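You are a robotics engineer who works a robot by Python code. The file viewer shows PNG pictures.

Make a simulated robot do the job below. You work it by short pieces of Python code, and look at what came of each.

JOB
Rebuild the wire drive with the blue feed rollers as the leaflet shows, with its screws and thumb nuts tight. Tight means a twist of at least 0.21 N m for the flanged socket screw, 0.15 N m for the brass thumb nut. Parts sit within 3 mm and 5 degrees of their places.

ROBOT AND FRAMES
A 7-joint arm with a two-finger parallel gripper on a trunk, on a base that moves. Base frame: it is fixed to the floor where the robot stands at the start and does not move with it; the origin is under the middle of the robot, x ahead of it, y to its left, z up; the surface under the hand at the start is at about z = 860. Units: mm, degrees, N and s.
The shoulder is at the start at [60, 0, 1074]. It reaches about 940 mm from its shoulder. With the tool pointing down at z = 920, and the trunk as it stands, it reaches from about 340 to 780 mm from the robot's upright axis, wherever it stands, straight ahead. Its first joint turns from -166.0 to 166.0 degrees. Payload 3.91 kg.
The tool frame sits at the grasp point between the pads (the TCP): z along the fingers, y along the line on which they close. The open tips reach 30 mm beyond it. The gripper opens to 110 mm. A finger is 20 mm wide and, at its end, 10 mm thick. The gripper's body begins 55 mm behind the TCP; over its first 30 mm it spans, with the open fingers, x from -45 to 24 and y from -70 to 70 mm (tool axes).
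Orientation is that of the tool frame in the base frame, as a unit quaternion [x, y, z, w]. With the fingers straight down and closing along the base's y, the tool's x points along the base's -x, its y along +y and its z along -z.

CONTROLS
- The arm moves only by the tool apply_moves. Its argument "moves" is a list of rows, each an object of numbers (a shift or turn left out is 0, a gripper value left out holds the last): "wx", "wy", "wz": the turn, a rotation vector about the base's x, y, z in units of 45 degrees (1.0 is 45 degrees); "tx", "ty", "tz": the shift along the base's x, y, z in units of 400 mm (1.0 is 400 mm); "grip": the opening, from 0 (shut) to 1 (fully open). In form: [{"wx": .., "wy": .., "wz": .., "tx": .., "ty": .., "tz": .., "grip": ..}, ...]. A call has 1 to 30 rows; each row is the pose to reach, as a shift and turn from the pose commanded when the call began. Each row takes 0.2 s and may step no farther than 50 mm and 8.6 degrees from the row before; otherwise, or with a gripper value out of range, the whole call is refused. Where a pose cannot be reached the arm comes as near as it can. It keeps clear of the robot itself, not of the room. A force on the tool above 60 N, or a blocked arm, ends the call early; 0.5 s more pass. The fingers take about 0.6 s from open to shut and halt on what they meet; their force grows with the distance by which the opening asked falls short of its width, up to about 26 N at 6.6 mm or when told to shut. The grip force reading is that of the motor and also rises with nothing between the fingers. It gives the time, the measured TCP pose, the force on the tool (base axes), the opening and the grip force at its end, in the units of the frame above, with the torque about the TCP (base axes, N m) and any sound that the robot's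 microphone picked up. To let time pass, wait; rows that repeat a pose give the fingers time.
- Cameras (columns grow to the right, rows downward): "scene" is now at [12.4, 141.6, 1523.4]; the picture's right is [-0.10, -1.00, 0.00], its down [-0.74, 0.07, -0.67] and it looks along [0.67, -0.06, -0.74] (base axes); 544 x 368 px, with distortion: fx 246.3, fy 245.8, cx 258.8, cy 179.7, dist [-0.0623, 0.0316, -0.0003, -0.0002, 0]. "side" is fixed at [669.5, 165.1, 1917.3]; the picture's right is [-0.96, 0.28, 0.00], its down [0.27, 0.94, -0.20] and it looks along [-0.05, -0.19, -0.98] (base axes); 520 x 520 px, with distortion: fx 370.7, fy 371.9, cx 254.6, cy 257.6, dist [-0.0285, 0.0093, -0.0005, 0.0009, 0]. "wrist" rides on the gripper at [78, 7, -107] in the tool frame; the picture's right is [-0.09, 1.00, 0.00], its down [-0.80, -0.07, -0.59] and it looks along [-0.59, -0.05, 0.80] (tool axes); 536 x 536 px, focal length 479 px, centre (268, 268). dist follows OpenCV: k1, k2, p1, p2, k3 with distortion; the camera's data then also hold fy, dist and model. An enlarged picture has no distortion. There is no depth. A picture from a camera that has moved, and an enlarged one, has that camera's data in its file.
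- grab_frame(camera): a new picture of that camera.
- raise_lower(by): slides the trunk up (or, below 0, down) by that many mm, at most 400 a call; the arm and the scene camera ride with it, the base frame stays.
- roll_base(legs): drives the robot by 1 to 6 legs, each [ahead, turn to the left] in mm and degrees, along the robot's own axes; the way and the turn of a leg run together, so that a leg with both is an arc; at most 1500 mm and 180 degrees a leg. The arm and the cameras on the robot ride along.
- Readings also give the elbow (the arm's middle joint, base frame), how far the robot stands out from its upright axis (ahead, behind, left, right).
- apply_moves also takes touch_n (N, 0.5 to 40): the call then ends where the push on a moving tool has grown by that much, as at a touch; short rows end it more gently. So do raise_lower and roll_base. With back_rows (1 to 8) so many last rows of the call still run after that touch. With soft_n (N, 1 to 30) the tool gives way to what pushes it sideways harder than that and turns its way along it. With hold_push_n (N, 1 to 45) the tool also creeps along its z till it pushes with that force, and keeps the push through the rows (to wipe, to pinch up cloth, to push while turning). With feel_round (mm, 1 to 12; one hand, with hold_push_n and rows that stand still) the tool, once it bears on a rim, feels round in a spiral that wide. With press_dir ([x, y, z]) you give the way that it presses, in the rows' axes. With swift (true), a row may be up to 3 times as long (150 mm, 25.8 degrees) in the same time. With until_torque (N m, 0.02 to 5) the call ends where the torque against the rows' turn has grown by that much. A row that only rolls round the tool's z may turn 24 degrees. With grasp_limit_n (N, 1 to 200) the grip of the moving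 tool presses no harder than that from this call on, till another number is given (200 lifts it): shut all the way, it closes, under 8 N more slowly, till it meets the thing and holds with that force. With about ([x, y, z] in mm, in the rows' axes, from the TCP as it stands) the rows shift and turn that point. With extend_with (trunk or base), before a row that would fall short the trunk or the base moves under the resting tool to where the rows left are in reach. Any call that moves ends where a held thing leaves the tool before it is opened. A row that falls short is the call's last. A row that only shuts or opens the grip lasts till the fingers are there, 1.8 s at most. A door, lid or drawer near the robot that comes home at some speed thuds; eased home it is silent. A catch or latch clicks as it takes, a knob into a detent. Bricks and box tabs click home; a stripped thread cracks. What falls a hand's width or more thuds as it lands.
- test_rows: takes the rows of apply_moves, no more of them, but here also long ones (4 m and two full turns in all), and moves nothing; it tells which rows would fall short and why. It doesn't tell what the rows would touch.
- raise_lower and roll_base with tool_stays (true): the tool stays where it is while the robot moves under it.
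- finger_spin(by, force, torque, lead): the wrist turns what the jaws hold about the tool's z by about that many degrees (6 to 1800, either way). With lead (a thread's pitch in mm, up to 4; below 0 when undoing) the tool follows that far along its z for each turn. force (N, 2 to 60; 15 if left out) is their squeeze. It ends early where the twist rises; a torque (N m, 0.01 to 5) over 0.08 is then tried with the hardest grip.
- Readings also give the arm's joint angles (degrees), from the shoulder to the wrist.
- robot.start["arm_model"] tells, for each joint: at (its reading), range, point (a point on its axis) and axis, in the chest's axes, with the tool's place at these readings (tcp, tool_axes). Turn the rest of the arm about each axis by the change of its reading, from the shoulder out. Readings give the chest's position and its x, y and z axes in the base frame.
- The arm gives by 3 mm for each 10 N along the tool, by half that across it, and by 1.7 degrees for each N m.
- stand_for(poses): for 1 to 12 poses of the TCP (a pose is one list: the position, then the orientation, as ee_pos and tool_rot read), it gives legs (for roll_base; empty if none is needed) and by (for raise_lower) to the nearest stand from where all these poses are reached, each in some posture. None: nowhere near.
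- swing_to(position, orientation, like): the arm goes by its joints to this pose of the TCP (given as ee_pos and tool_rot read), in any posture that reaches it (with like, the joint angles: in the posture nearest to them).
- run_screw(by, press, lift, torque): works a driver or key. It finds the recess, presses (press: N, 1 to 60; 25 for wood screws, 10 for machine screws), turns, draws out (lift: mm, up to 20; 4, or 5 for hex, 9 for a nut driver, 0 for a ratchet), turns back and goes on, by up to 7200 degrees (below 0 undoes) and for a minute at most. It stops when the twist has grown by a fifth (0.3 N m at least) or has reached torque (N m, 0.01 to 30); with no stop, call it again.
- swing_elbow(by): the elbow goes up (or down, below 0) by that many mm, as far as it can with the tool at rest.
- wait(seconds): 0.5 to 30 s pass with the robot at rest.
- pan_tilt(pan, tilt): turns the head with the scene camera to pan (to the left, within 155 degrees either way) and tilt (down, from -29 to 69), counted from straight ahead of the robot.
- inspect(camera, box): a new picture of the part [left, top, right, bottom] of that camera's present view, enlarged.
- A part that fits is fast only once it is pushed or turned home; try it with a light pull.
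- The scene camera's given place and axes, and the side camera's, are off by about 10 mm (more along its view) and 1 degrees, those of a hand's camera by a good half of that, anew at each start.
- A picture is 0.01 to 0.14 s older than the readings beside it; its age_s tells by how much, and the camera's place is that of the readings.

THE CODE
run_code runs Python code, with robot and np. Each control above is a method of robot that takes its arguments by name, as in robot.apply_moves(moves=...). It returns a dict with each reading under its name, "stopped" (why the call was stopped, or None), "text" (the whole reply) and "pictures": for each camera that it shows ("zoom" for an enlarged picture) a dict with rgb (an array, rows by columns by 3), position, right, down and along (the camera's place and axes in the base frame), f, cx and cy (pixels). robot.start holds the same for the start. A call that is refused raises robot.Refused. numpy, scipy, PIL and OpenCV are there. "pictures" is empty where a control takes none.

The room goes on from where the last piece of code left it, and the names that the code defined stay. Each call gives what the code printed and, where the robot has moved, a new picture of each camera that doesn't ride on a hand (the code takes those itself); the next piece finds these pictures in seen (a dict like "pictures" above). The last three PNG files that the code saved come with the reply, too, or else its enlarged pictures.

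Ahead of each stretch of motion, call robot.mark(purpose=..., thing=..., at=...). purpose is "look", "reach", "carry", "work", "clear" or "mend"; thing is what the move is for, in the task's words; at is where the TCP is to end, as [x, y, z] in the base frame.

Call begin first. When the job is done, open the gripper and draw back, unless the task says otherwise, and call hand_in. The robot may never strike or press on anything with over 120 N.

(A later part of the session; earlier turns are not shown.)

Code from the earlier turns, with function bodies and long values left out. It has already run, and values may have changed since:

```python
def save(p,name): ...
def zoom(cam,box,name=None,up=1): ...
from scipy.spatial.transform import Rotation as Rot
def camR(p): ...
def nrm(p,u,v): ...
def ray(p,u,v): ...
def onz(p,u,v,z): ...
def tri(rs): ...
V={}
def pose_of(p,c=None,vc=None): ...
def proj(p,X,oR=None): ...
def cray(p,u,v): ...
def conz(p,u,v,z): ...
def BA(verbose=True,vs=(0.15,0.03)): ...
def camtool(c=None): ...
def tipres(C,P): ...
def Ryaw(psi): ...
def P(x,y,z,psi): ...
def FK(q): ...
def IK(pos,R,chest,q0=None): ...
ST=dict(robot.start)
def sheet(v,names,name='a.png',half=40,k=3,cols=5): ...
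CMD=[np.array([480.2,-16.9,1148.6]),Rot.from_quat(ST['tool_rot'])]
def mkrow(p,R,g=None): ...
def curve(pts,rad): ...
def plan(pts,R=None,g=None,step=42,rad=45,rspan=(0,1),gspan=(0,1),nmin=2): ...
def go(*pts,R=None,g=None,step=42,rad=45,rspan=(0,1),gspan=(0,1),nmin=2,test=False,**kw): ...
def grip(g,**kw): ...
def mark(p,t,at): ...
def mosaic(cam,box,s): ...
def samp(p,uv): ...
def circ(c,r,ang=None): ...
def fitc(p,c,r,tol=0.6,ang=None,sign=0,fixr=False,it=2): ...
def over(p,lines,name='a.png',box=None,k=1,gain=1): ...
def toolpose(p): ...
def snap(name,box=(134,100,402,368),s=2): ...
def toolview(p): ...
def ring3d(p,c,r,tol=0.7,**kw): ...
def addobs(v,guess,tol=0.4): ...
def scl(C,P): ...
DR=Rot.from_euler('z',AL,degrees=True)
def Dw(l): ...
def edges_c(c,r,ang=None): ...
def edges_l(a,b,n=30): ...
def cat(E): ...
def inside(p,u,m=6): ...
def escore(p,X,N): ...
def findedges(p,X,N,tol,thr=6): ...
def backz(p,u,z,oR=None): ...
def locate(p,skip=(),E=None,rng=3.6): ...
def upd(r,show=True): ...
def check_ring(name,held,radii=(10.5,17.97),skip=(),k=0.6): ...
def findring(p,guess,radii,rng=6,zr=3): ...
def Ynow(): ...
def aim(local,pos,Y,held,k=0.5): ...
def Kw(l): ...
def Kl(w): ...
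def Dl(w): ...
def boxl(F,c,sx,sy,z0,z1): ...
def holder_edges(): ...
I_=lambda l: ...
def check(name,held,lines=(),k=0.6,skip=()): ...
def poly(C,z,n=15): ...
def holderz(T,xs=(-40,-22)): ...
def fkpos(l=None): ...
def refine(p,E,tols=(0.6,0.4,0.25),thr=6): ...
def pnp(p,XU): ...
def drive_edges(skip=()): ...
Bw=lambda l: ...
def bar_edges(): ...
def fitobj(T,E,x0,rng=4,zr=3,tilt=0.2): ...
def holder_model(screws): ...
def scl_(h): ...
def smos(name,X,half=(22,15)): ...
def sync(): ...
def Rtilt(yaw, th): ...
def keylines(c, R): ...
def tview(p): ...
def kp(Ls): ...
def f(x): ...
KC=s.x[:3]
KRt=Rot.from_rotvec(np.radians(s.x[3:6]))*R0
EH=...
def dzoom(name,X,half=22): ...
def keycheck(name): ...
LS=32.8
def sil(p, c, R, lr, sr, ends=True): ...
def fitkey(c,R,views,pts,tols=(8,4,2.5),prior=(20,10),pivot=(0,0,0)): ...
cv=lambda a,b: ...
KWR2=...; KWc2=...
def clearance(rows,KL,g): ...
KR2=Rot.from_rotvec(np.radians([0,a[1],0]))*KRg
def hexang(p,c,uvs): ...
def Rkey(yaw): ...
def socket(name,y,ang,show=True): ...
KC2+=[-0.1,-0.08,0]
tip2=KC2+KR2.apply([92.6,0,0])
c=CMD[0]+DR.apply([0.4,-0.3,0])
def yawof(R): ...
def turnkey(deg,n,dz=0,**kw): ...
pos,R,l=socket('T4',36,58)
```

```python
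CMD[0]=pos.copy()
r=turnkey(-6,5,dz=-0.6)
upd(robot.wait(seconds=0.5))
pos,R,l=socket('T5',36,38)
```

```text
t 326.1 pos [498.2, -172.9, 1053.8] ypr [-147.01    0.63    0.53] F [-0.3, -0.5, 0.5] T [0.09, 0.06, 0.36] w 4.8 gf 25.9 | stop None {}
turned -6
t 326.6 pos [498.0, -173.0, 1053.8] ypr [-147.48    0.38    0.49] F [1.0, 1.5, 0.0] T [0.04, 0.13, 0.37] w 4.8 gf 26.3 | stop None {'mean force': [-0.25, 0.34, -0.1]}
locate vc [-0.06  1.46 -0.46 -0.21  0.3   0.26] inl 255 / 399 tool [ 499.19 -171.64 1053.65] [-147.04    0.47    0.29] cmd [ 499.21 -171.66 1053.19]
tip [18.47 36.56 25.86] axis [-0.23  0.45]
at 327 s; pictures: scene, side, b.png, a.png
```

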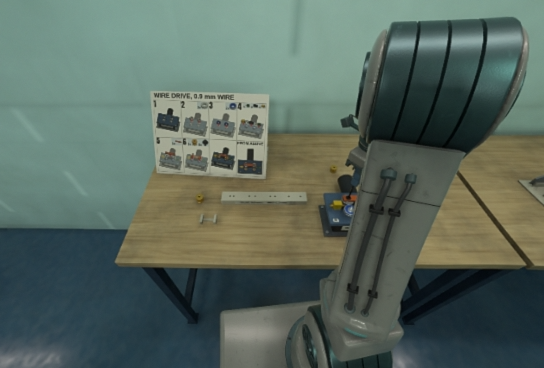

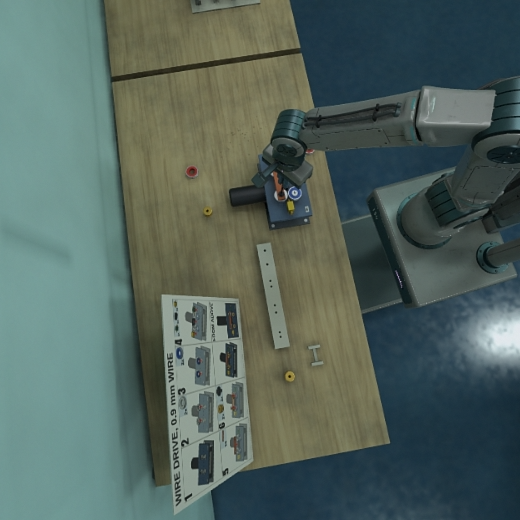

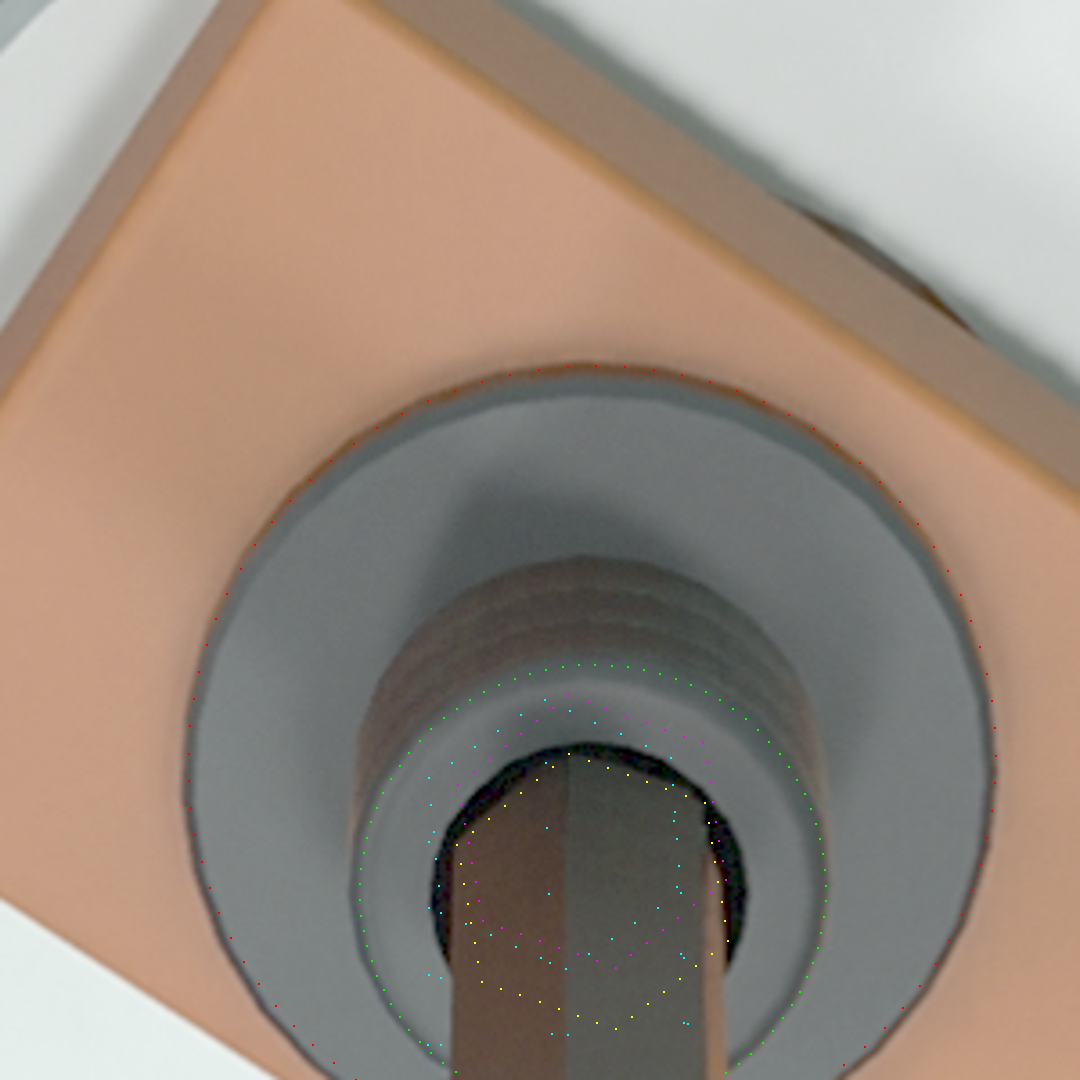

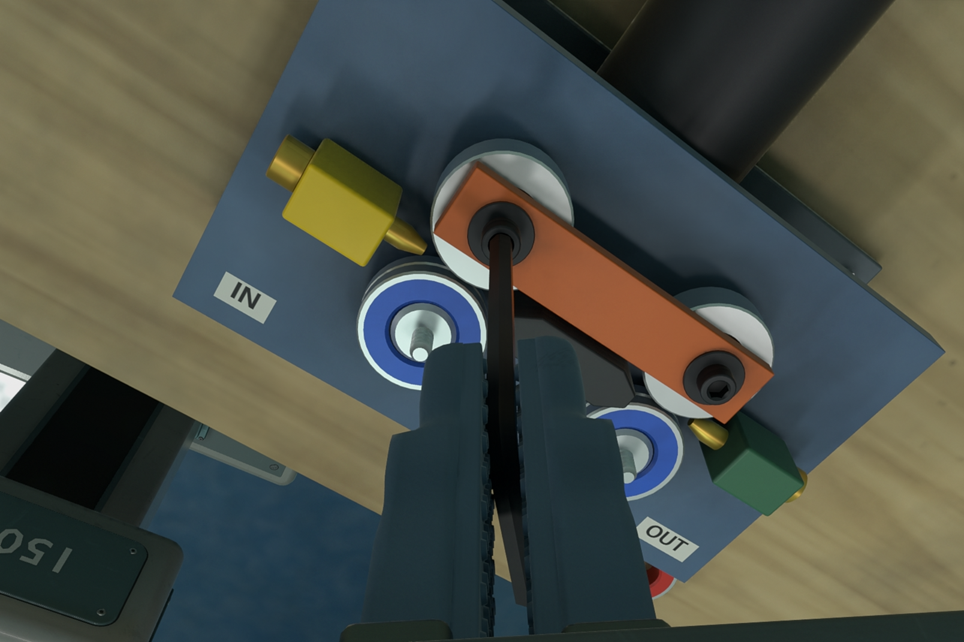

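```python
r=turnkey(6.5,3)
assert abs(ST['ft_torque'][2])<0.1
r=go(CMD[0]+[0,0,9],step=5,touch_n=7);assert not r['stopped']
CMD[1]=Rot.from_quat(ST['tool_rot'])
Rn=Rkey(-122);hv=Dw([19,-36,29.6+8])-Rn.apply(tip2);c=CMD[0].copy()
mark('carry','hex key',hv-[0,0,12])
go(c+[0,0,14],hv+[0,0,12],hv,R=Rn,rad=10,step=20)
upd(robot.wait(seconds=0.5))
pos,R,l=socket('T6',-36,58)
```

```text
t 327.6 pos [498.8, -173.0, 1053.9] ypr [-141.21    0.22    0.29] F [0.0, 0.5, 0.0] T [-0.02, 0.03, 0.0] w 4.5 gf 25.6 | stop None {}
turned 6.5
t 328.4 pos [498.6, -172.1, 1061.9] ypr [-141.1     0.22    0.29] F [0.2, 0.5, -1.1] T [0.0, 0.0, -0.03] w 4.5 gf 25.8 | stop None {}
t 330.4 pos [492.0, -245.2, 1065.3] ypr [-121.85    0.4    -0.22] F [1.2, -0.8, -0.7] T [0.04, -0.01, 0.01] w 4.5 gf 25.9 | stop None {}
t 330.9 pos [491.8, -245.0, 1065.6] ypr [-121.85    0.4    -0.22] F [0.2, -0.3, -0.7] T [0.01, 0.0, -0.01] w 4.5 gf 26.0 | stop None {'mean force': [-0.11, 0.26, -0.54]}
locate vc [-1.1   2.64 -0.38 -0.44  0.01  0.11] inl 171 / 248 tool [ 491.85 -243.91 1066.1 ] [-121.74    0.46   -0.6 ] cmd [ 492.32 -243.96 1065.4 ]
tip [ 18.06 -36.66  38.28] axis [-0.31 -0.37]
at 331 s; pictures: scene, side, b.png, a.png
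```

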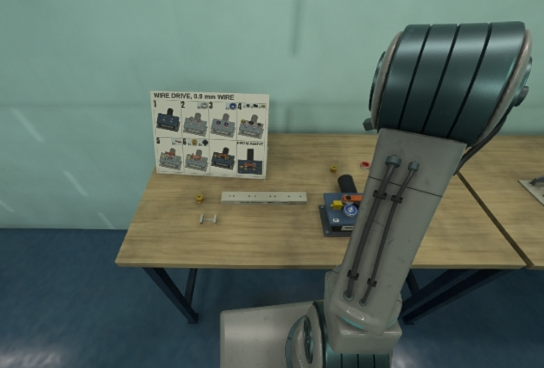

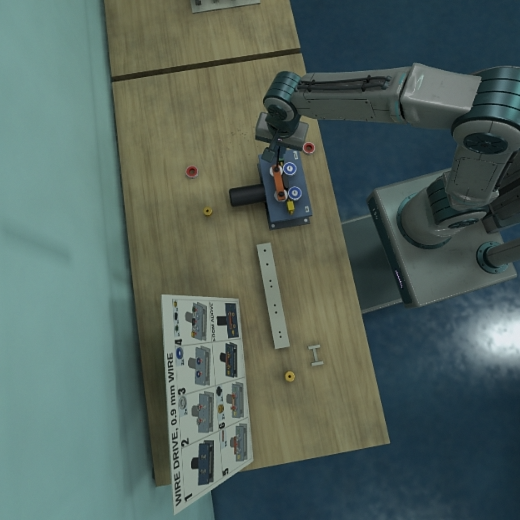

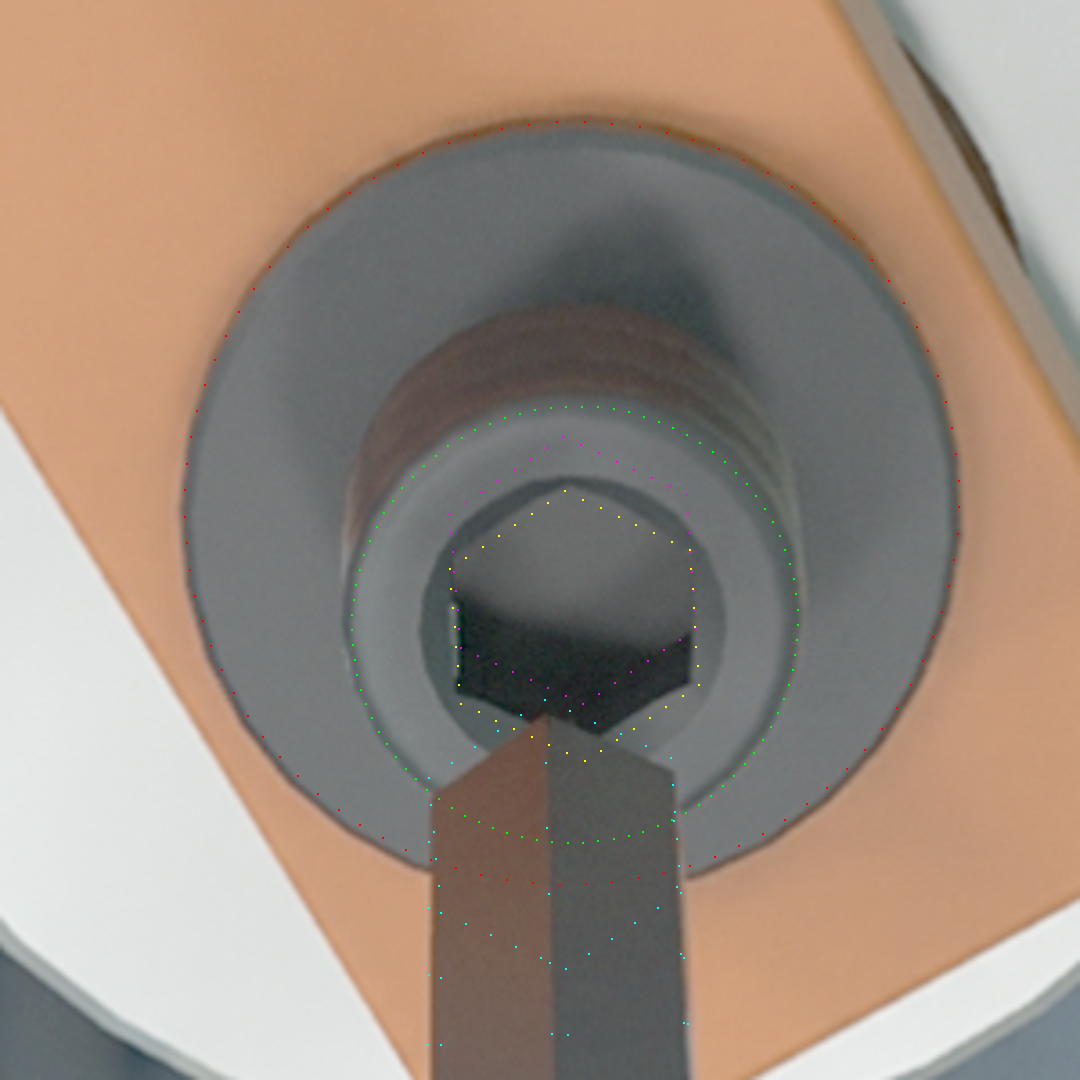

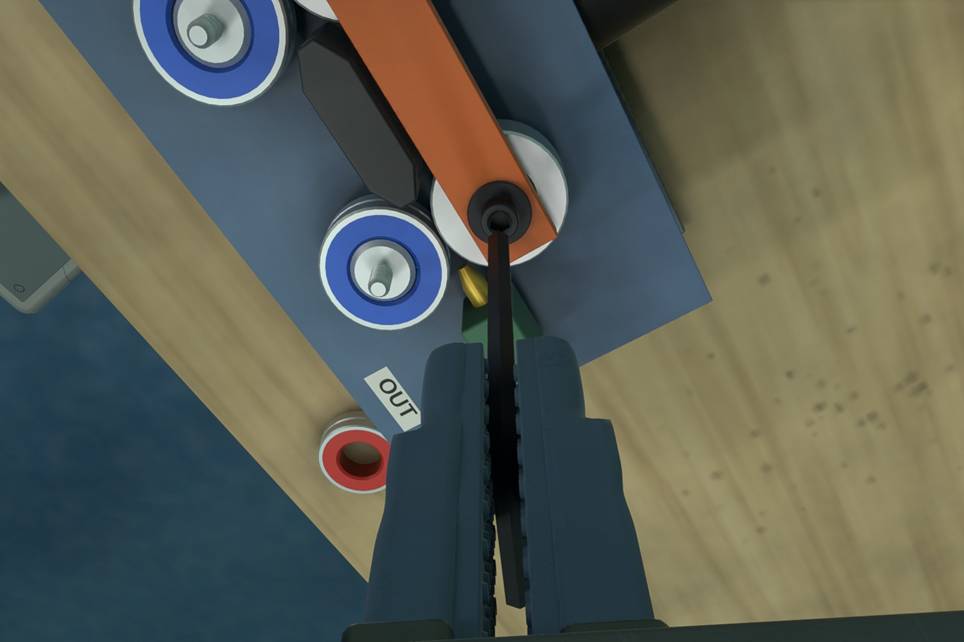

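```python
KC2+=[-0.32,0.05,0];tip2=KC2+KR2.apply([92.6,0,0]);l=Dl(pos+R.apply(tip2));print(l)
go(CMD[0]+DR.apply([0.7*(19-l[0]),0.7*(-36-l[1]),31-l[2]]),step=3)
pos,R,l=socket('T7',-36,58)
```

```text
[ 17.97 -36.97  38.28]
t 331.9 pos [493.5, -244.2, 1057.5] ypr [-121.85    0.4    -0.22] F [0.3, -0.2, -0.6] T [0.03, 0.0, 0.02] w 4.4 gf 25.5 | stop None {}
locate vc [ 0.31  2.83 -1.57 -0.4   0.01  0.25] inl 176 / 254 tool [ 493.38 -243.9  1058.64] [-121.72    0.52   -0.59] cmd [ 493.11 -243.36 1058.12]
tip [ 19.39 -36.79  30.82] axis [-0.37 -0.35]
at 332 s; pictures: scene, side, b.png, a.png
```

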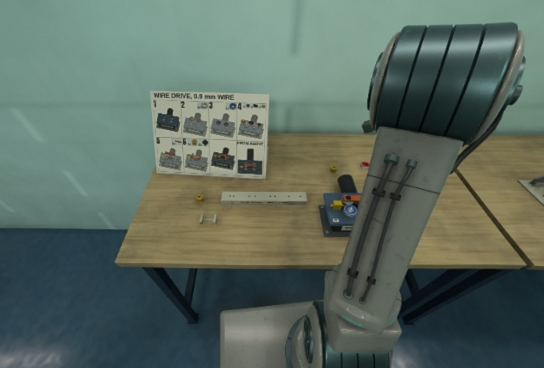

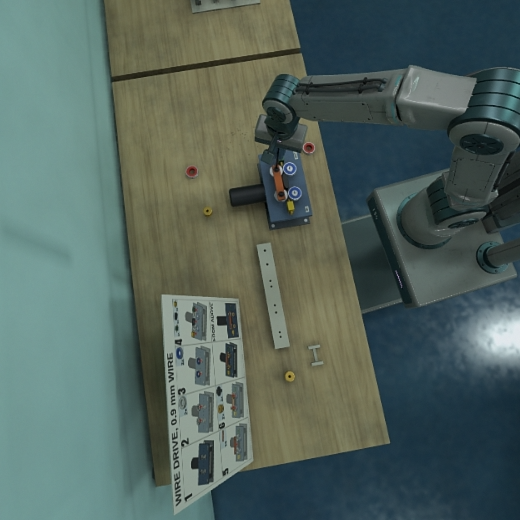

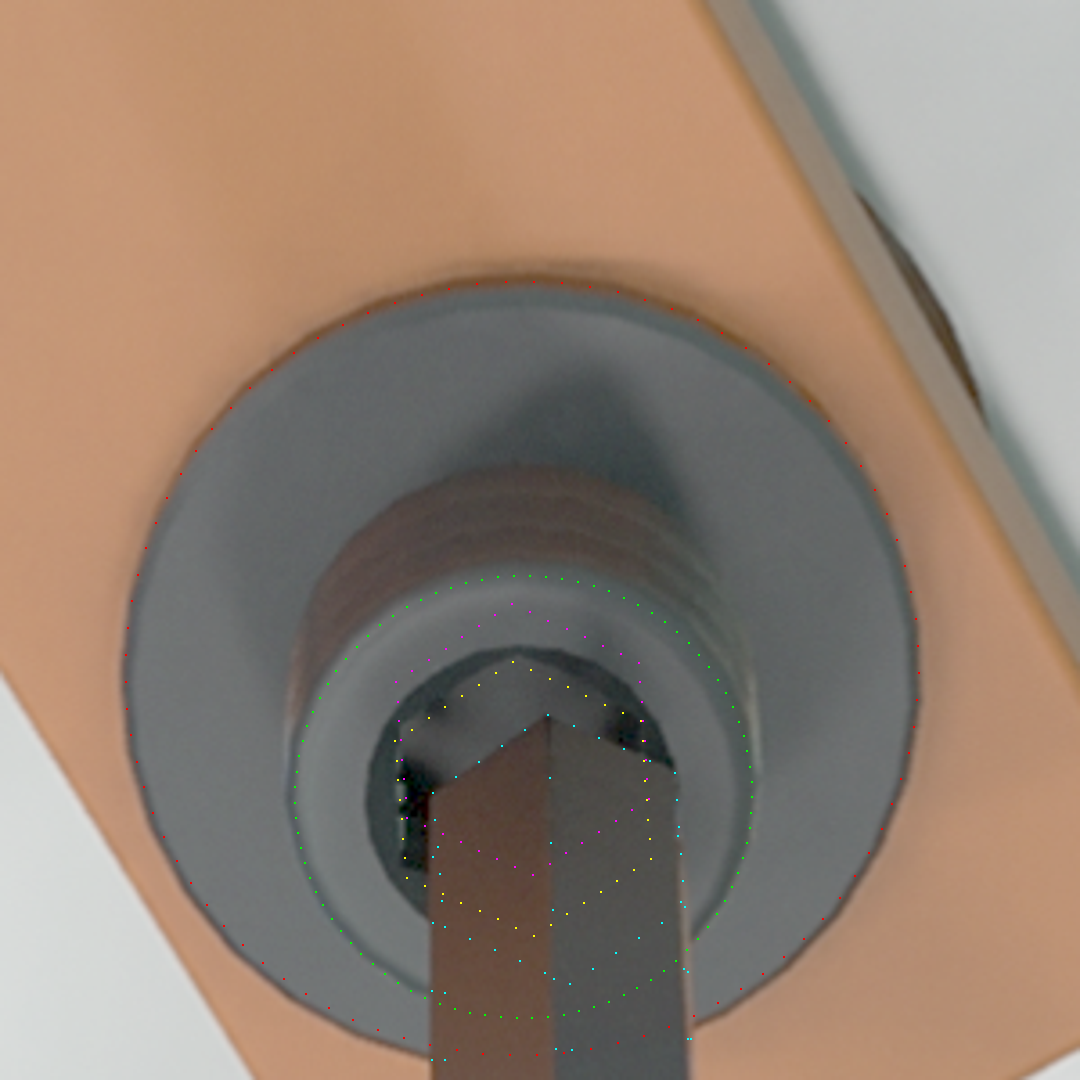

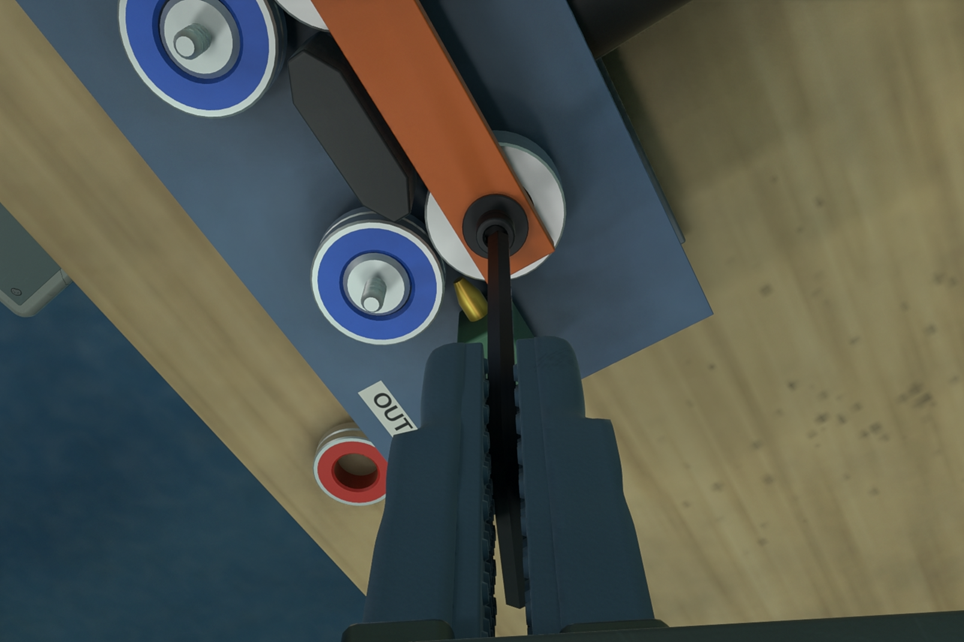

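```python
c=CMD[0]+DR.apply([-0.3,0.7,0])
mark('work','flanged socket screw',c-[0,0,5])
r=go(c,c-[0,0,5.8],step=1.0,rad=0.1,touch_n=5)
pos,R,l=socket('T8',-36,58)
```

```text
t 334.1 pos [493.5, -243.3, 1053.4] ypr [-121.85    0.34   -0.32] F [-0.3, 0.4, 2.8] T [0.01, 0.01, -0.01] w 4.4 gf 25.7 | stop None {}
locate vc [-0.33  2.57 -1.24 -0.49  0.05  0.2 ] inl 184 / 260 tool [ 493.39 -243.02 1053.6 ] [-121.68    0.46   -0.66] cmd [ 492.89 -242.63 1052.32]
tip [ 19.41 -36.01  25.78] axis [-0.31 -0.42]
at 334 s; pictures: scene, side, b.png, a.png
```

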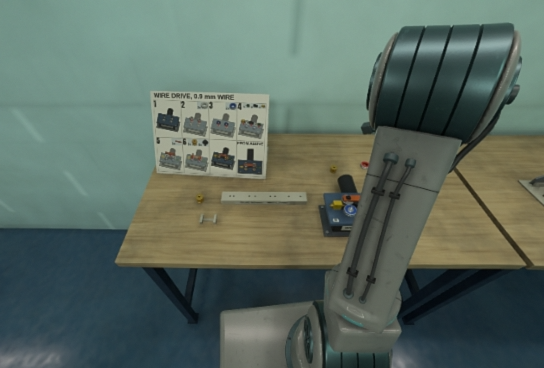

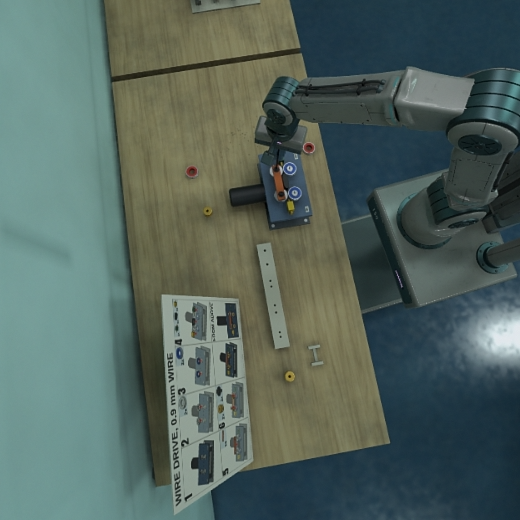

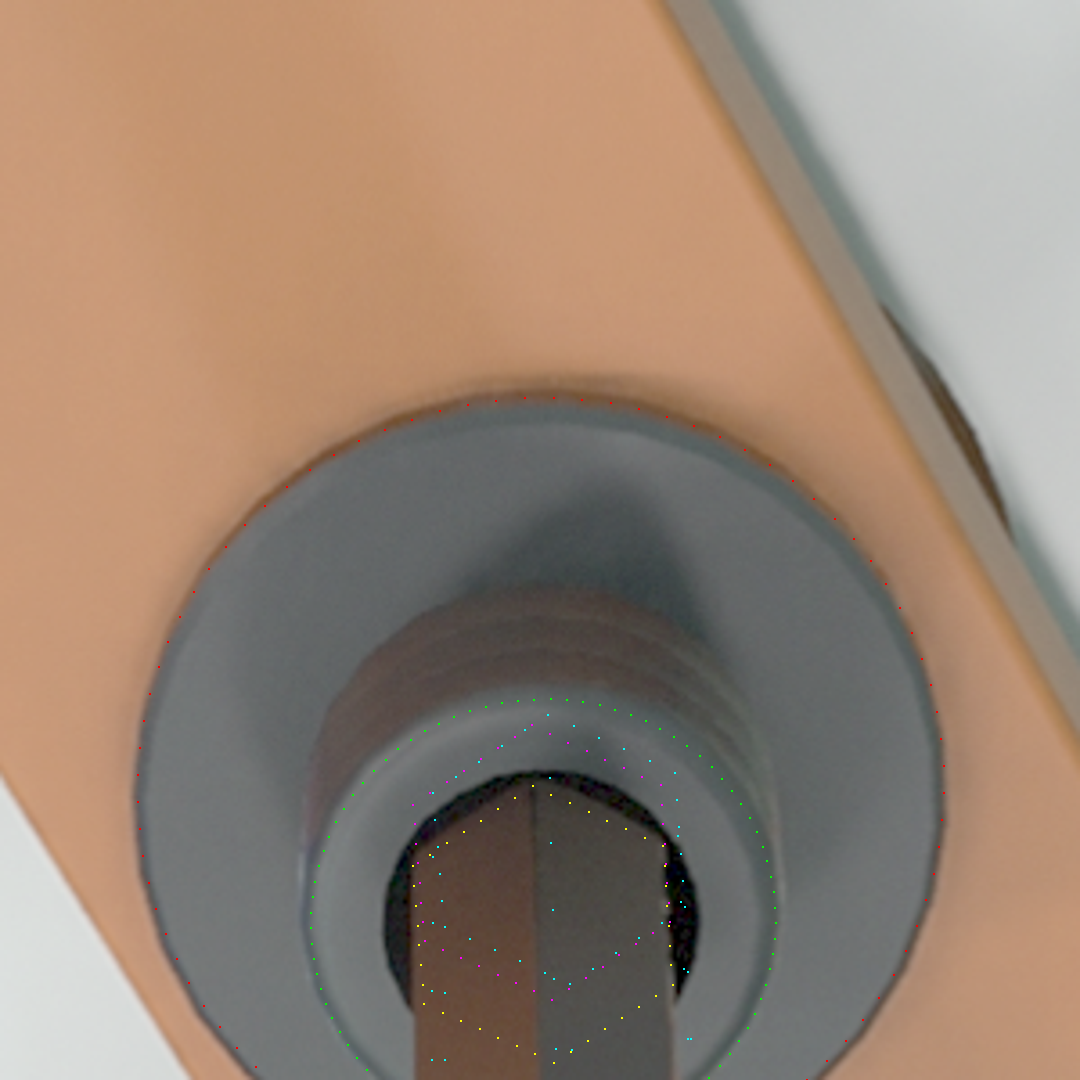

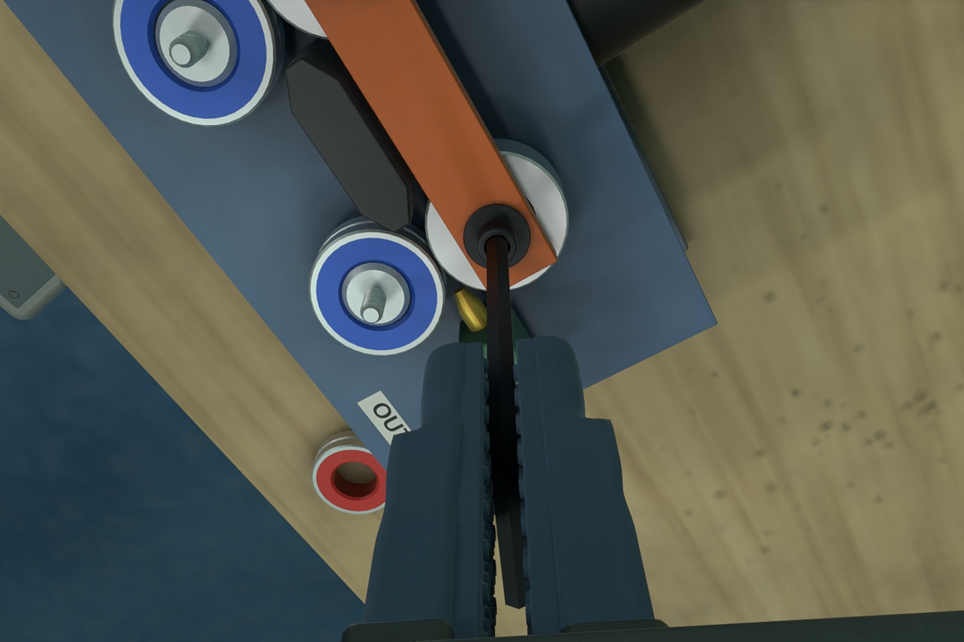

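```python
r=turnkey(-24.5,16,until_torque=0.42)
upd(robot.wait(seconds=0.5))
pos,R,l=socket('T9',-36,38)
```

```text
t 338.8 pos [491.2, -242.0, 1053.2] ypr [-145.67    0.19   -0.18] F [-0.4, -2.4, 3.4] T [0.02, 0.11, 0.33] w 5.0 gf 25.8 | stop None {}
turned -24.5
t 339.3 pos [491.3, -242.0, 1053.2] ypr [-145.81    0.36    0.01] F [-1.6, -1.3, 3.2] T [0.0, 0.07, 0.29] w 5.0 gf 26.2 | stop None {'mean force': [-1.34, -2.01, 3.17]}
locate vc [-0.76  2.37 -0.8  -0.42  0.    0.16] inl 212 / 280 tool [ 491.69 -242.3  1053.72] [-145.62    0.38   -0.49] cmd [ 492.03 -241.85 1052.32]
tip [ 18.82 -35.96  25.91] axis [-0.15 -0.33]
at 339 s; pictures: scene, side, b.png, a.png
```

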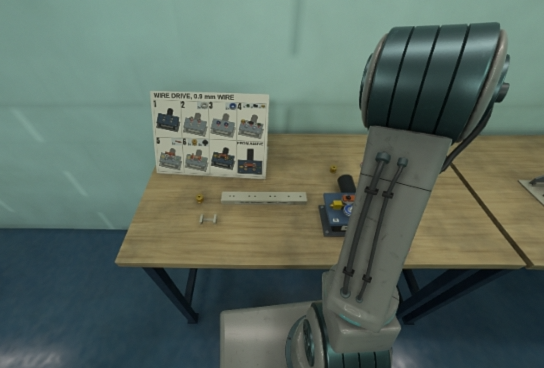

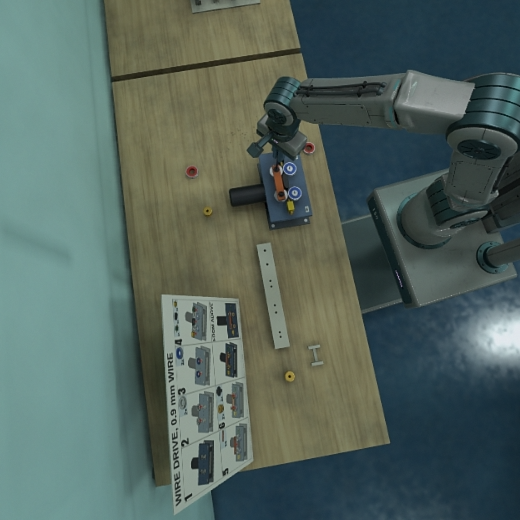

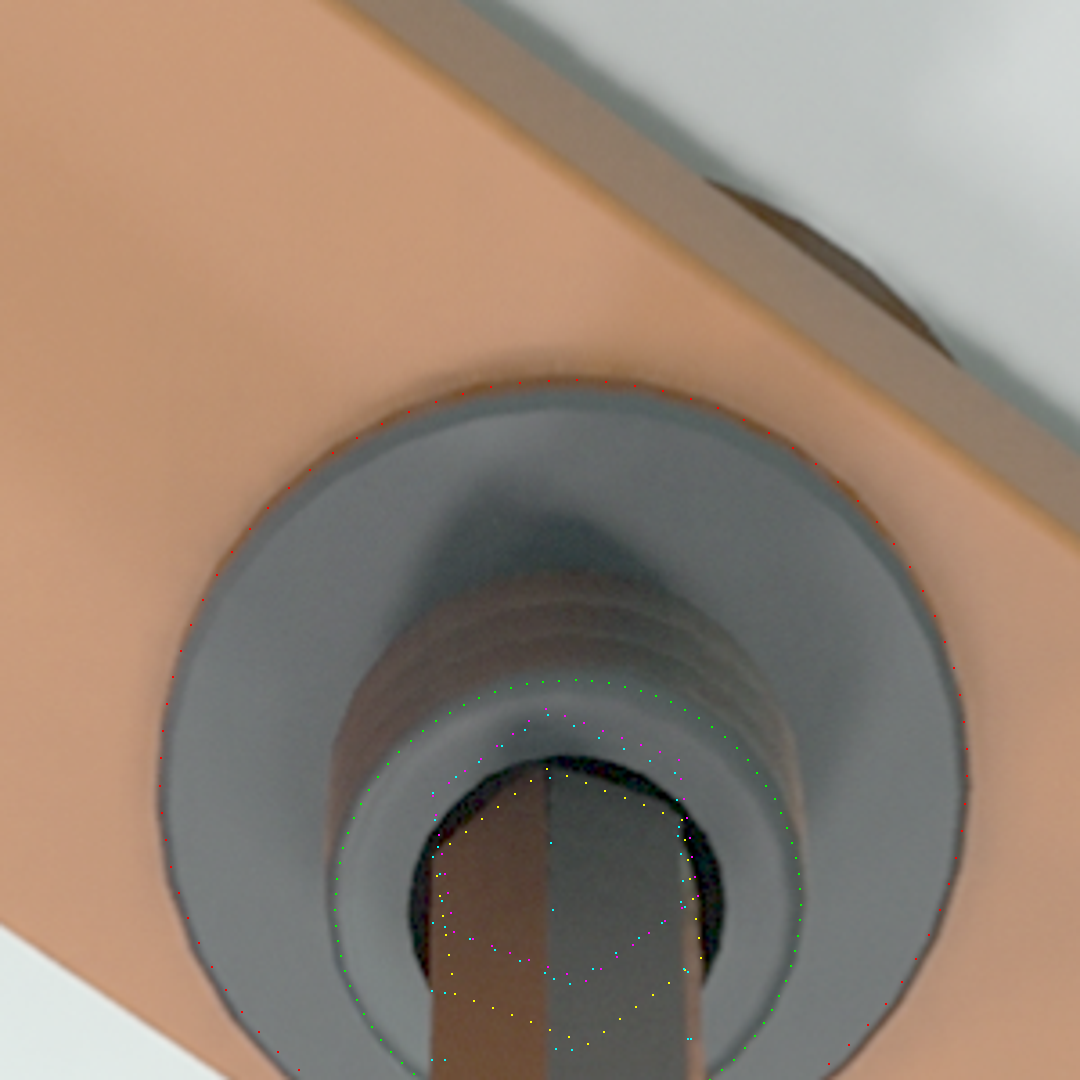

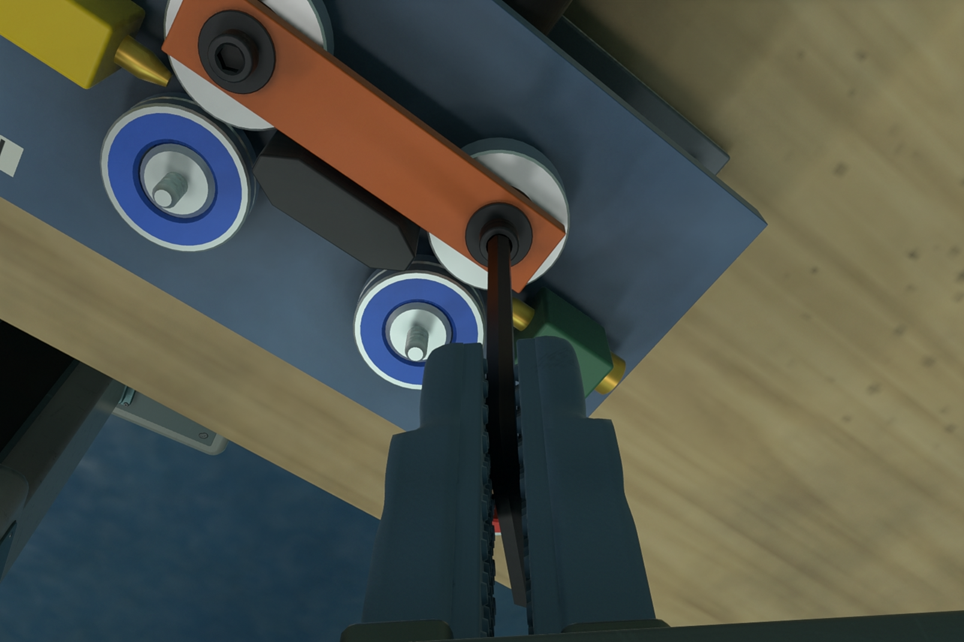

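```python
r=turnkey(-3,3)
assert ST['ft_torque'][2]>0.28
r=turnkey(6.5,3)
assert abs(ST['ft_torque'][2])<0.1
r=go(CMD[0]+[0,0,10],step=5,touch_n=8);assert not r['stopped']
CMD[1]=Rot.from_quat(ST['tool_rot'])
Rn=Rkey(-150);hv=Kw([0,-85,8])-Rn.apply(tip2);c=CMD[0].copy()
mark('carry','hex key',hv-[0,0,28])
go(c+[0,0,30],hv+[0,-10,95],hv,R=Rn,rad=35,step=35)
upd(robot.wait(seconds=0.5))
def holecheck(name):
    p=snap(name,(0,0,536,357),3);pos,Y=locate(p,E=EH);R=Y*Ryaw(0)
    q=snap(name+'z',(228,85,317,174),6);q['vc']=p['vc'].copy();q['position']=p['position'];q['right'],q['down'],q['along']=p['right'],p['down'],p['along']
    l=Kl(pos+R.apply(tip2));print('tip',l,'axis',np.degrees(R.apply(KR2.apply([1,0,0]))[:2]))
    over(q,[circ(Kw([0,-85,0]),3.32),keylines(pos+R.apply(KC2),R*KR2)],'b.png',box=(190,160,390,410),k=3.6,gain=1.5);return pos,R,l
pos,R,l=holecheck('K13')
```

```text
t 340.2 pos [491.3, -241.6, 1053.2] ypr [-148.56    0.49   -0.38] F [-1.0, -3.3, 5.2] T [0.0, 0.05, 0.34] w 4.7 gf 25.7 | stop None {}
turned -3
t 341.2 pos [491.4, -242.2, 1053.2] ypr [-142.8     0.36   -0.  ] F [-0.3, -0.7, 3.1] T [-0.06, -0.01, 0.02] w 4.7 gf 26.3 | stop None {}
turned 6.5
t 342.1 pos [491.1, -243.0, 1061.0] ypr [-142.8     0.43   -0.15] F [0.2, -0.4, 0.4] T [0.01, 0.02, -0.02] w 4.6 gf 26.2 | stop None {}
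t 345.0 pos [583.1, -11.6, 984.6] ypr [-150.09    0.05   -0.25] F [0.8, 0.2, 0.7] T [-0.02, 0.0, 0.02] w 4.6 gf 26.1 | stop None {}
t 345.5 pos [583.1, -11.6, 984.4] ypr [-150.09    0.05   -0.25] F [-1.0, -0.2, -0.4] T [0.02, -0.03, 0.01] w 4.6 gf 26.5 | stop None {'mean force': [-0.43, -0.16, -0.17]}
locate vc [-0.11  1.73 -1.1  -0.17  0.03  0.08] inl 226 / 289 tool [583.44 -11.78 984.41] [-149.94    0.33   -0.33] cmd [583.18 -10.47 984.29]
tip [  0.29 -86.6    8.11] axis [-0.09 -0.19]
at 346 s; pictures: scene, side, b.png
```

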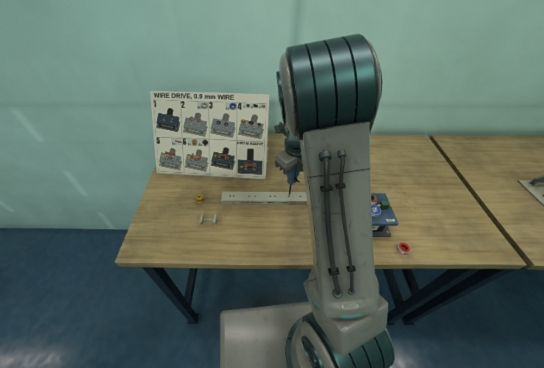

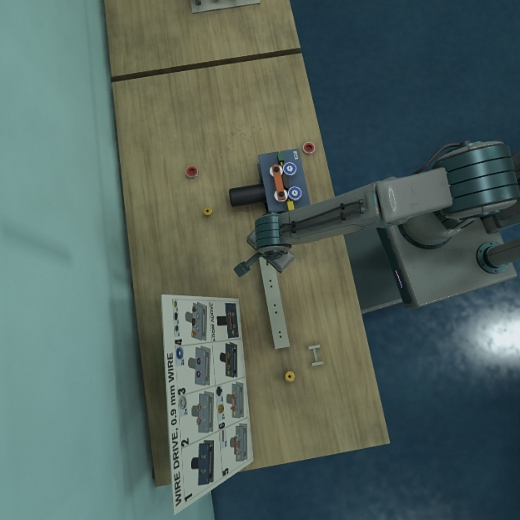

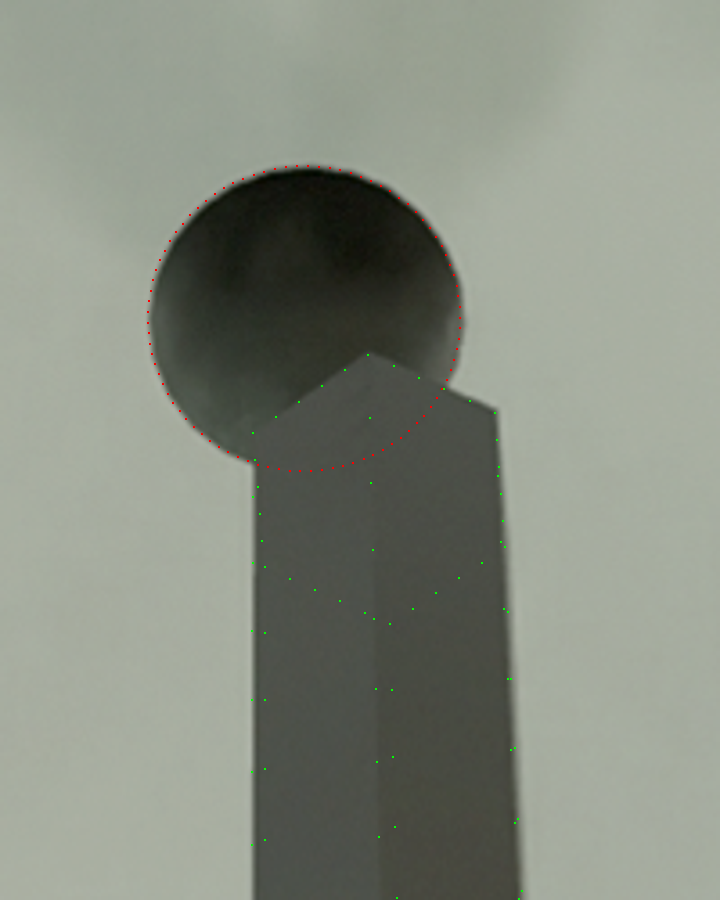

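```python
go(CMD[0]+DR.apply([-0.7*l[0],0.75*(-85-l[1]),1.6-l[2]]),step=3)
pos,R,l=holecheck('K14')
assert np.hypot(l[0],l[1]+85)<1.0
c=CMD[0]+DR.apply([-0.8*l[0],0.8*(-85-l[1]),-0.01])
r=go(c,c-[0,0,l[2]+20.8],step=2,rad=0.1,touch_n=3)
pos,R,l=holecheck('K15')
```

```text
t 346.6 pos [583.9, -10.0, 977.7] ypr [-149.98    0.05   -0.25] F [-0.5, 0.2, -0.7] T [-0.01, 0.02, -0.04] w 4.6 gf 26.0 | stop None {}
locate vc [-0.06  0.23  0.16 -0.28  0.21  0.05] inl 221 / 290 tool [583.5  -10.51 977.88] [-149.92    0.38   -0.38] cmd [583.11  -9.26 977.77]
tip [  0.14 -85.42   1.58] axis [-0.13 -0.24]
t 349.8 pos [584.2, -10.0, 956.0] ypr [-150.09    0.05   -0.25] F [0.4, 0.0, -0.3] T [0.0, -0.03, -0.01] w 4.6 gf 26.3 | stop None {}
locate vc [ 0.14  0.97 -0.33 -0.08  0.2   0.08] inl 215 / 289 tool [583.09 -10.01 955.76] [-149.95    0.32   -0.32] cmd [583.04  -8.91 955.38]
tip [ -0.24 -84.87 -20.53] axis [-0.08 -0.18]
at 350 s; pictures: scene, side, b.png
```

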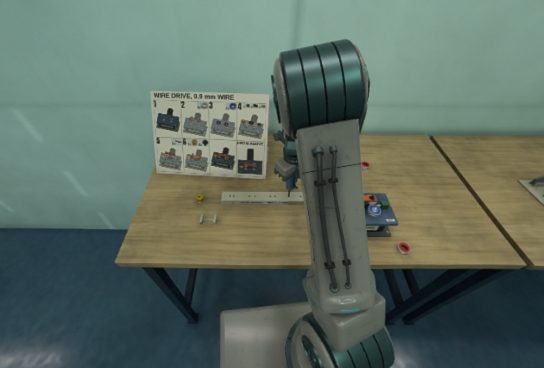

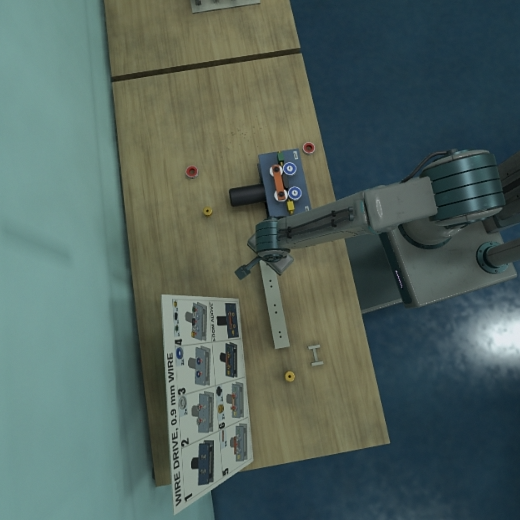

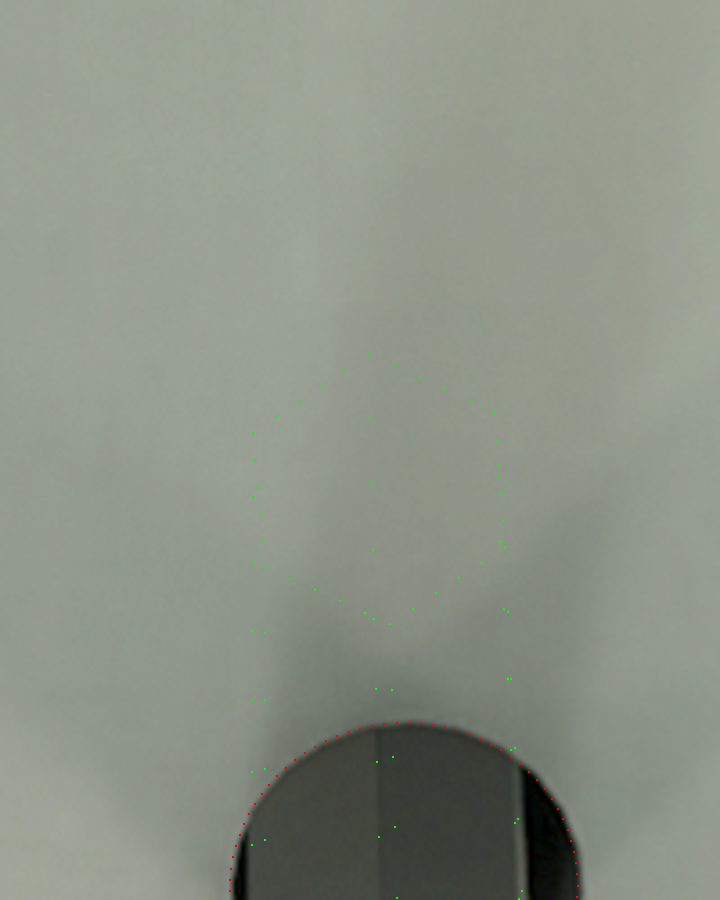

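```python
CMD[0]=(CMD[0]+pos)/2;CMD[1]=Rot.concatenate([R,Rot.from_quat(ST['tool_rot'])]).mean()
mark('clear','hex key',CMD[0]+[0,0,40]);grip(20)
KL=keylines(KWc2,KWR2)
p=snap('K16',(0,0,536,357),3);locate(p,E=EH);over(p,[KL],'c.png',gain=1.3,box=(600,350,1100,1060),k=1)
Rs_=KWR2*KRt.inv();Ps_=KWc2-Rs_.apply(KC);pre=Ps_-Rs_.apply([0,0,16]);w1=Ps_-Rs_.apply([0,0,34]);c=CMD[0].copy()
wp=[c+[0,0,44],w1+[-8,10,58],w1,pre]
rows,_=plan(wp,R=Rs_,rspan=(0.24,0.85),rad=20);cl=clearance(rows,KL,20);print(len(rows),cl)
for y in (-70,70): print(Dl(w1+Rs_.apply([-45,y,-55])),Dl(w1+Rs_.apply([-45,y,-85])),Dl(Ps_+Rs_.apply([-45,y,-55])))
```

```text
t 350.4 pos [584.2, -9.8, 955.8] ypr [-149.98    0.05   -0.25] F [-0.3, 0.1, 0.4] T [0.05, -0.01, -0.03] w 19.6 gf 0.0 | stop None {'mean force': [-0.21, -0.07, 0.18]}
locate vc [-0.07  1.12 -0.39 -0.11  0.18  0.08] inl 218 / 289 tool [582.93  -9.7  955.52] [-149.94    0.29   -0.38] cmd [583.07  -9.46 955.57]
24 [ 6.88  6.87  6.85  6.83  6.79  7.46 11.24 14.83 18.56 21.7  24.79 26.72 27.13 25.56 22.81 20.15 18.13 17.61 19.48 20.34 18.64 14.43 12.17 11.42]
[99.68 59.66  9.49] [113.67  39.1   26.26] [83.82 82.97 -9.52]
[212.16 142.64  17.37] [226.16 122.07  34.14] [196.3  165.95  -1.63]
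at 350 s; pictures: scene, side, c.png
```

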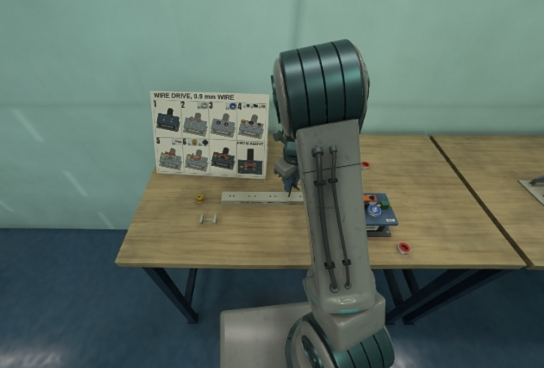

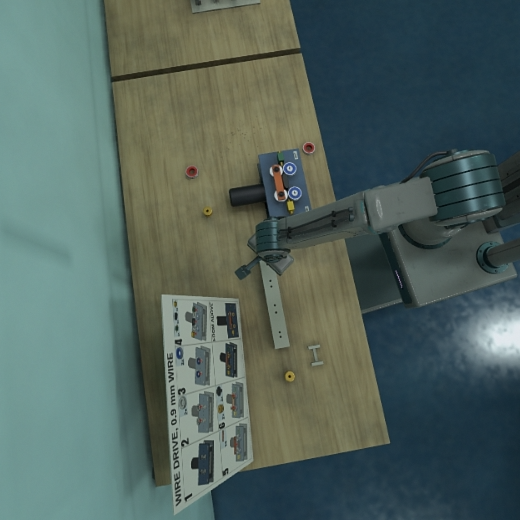

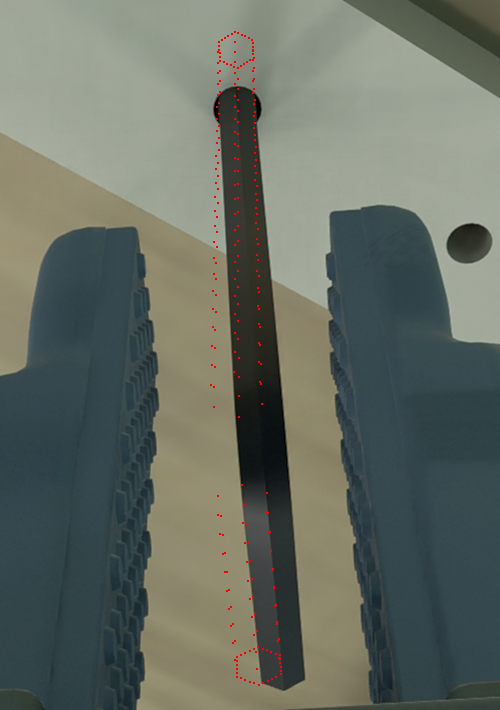

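```python
KWc4,KWR4=fitkey(KWc2,KWR2,[(p,(12,66),(10,30))],[(p,[0,-LS,0],np.array([882,1021])),(p,[8,0,0],np.array([862,746]))],prior=(0.2,3),pivot=(82,0,0));print(KWc4,np.degrees(KWR4.apply([1,0,0])[:2]))
Rs_=KWR4*KRt.inv();Ps_=KWc4-Rs_.apply(KC);pre=Ps_-Rs_.apply([0,0,12]);w1=Ps_-Rs_.apply([0,0,28])
wp=[c+[0,0,44],w1+[-8,10,55],w1,pre];KL=keylines(KWc4,KWR4)
rows,_=plan(wp,R=Rs_,rspan=(0.24,0.85),rad=20);cl=clearance(rows,KL,20);print(cl);assert cl.min()>3.5
mark('reach','hex key',Ps_)
go(*wp,R=Rs_,rspan=(0.24,0.85),rad=20)
p=snap('K17',(0,0,536,357),3);pos,Y=locate(p,E=EH);R=Y*Ryaw(0)
d=dzoom('D3',Kw([0,-85,40]),22);locate(d,E=EH,rng=2)
KWc5,KWR5=fitkey(KWc4,KWR4,[(p,(12,66),(10,30)),(V['K16'],(12,66),(10,30)),(d,(20,62),(10,30))],[],tols=(12,5,2.5),prior=(0.3,3),pivot=(82,0,0));KL=keylines(KWc5,KWR5)
over(p,[KL],gain=1.3,box=(330,300,1100,900),k=1.2);over(d,[KL],'b.png',k=1.4,gain=1.4)
```

```text
fitkey [-0.06  0.09  0.02  1.7   0.63  0.39] inl 0.98 pts [-0.49 -4.84 -4.13  0.06]
[582.07 -12.2  952.01] [2.22 2.17]
[ 5.56  5.57  5.58  5.6   5.62  6.86 11.25 13.48 15.18 17.11 18.64 19.   18.41 16.95 14.82 12.6  11.01 11.07 14.06 16.52 15.2  11.72  9.97  9.58]
t 355.6 pos [601.0, -44.0, 936.6] ypr [-69.8   23.4   54.43] F [0.1, 0.4, -0.3] T [0.01, 0.01, 0.03] w 19.6 gf 0.1 | stop None {}
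locate vc [-0.75  0.03 -1.    0.06  0.05 -0.06] inl 225 / 418 tool [600.98 -45.18 937.44] [-69.75  23.43  54.55] cmd [601.62 -44.74 938.33]
locate vc [ 0.25 -0.99  0.12  0.05  0.02 -0.08] inl 121 / 219 tool [ 657.52  135.01 1764.31] [ 83.97  12.18 -46.61] cmd [601.62 -44.74 938.33]
fitkey [ 0.12  0.09  0.21  0.37 -0.63  0.04] inl 0.99 pts []
at 356 s; pictures: scene, side, a.png, b.png
```

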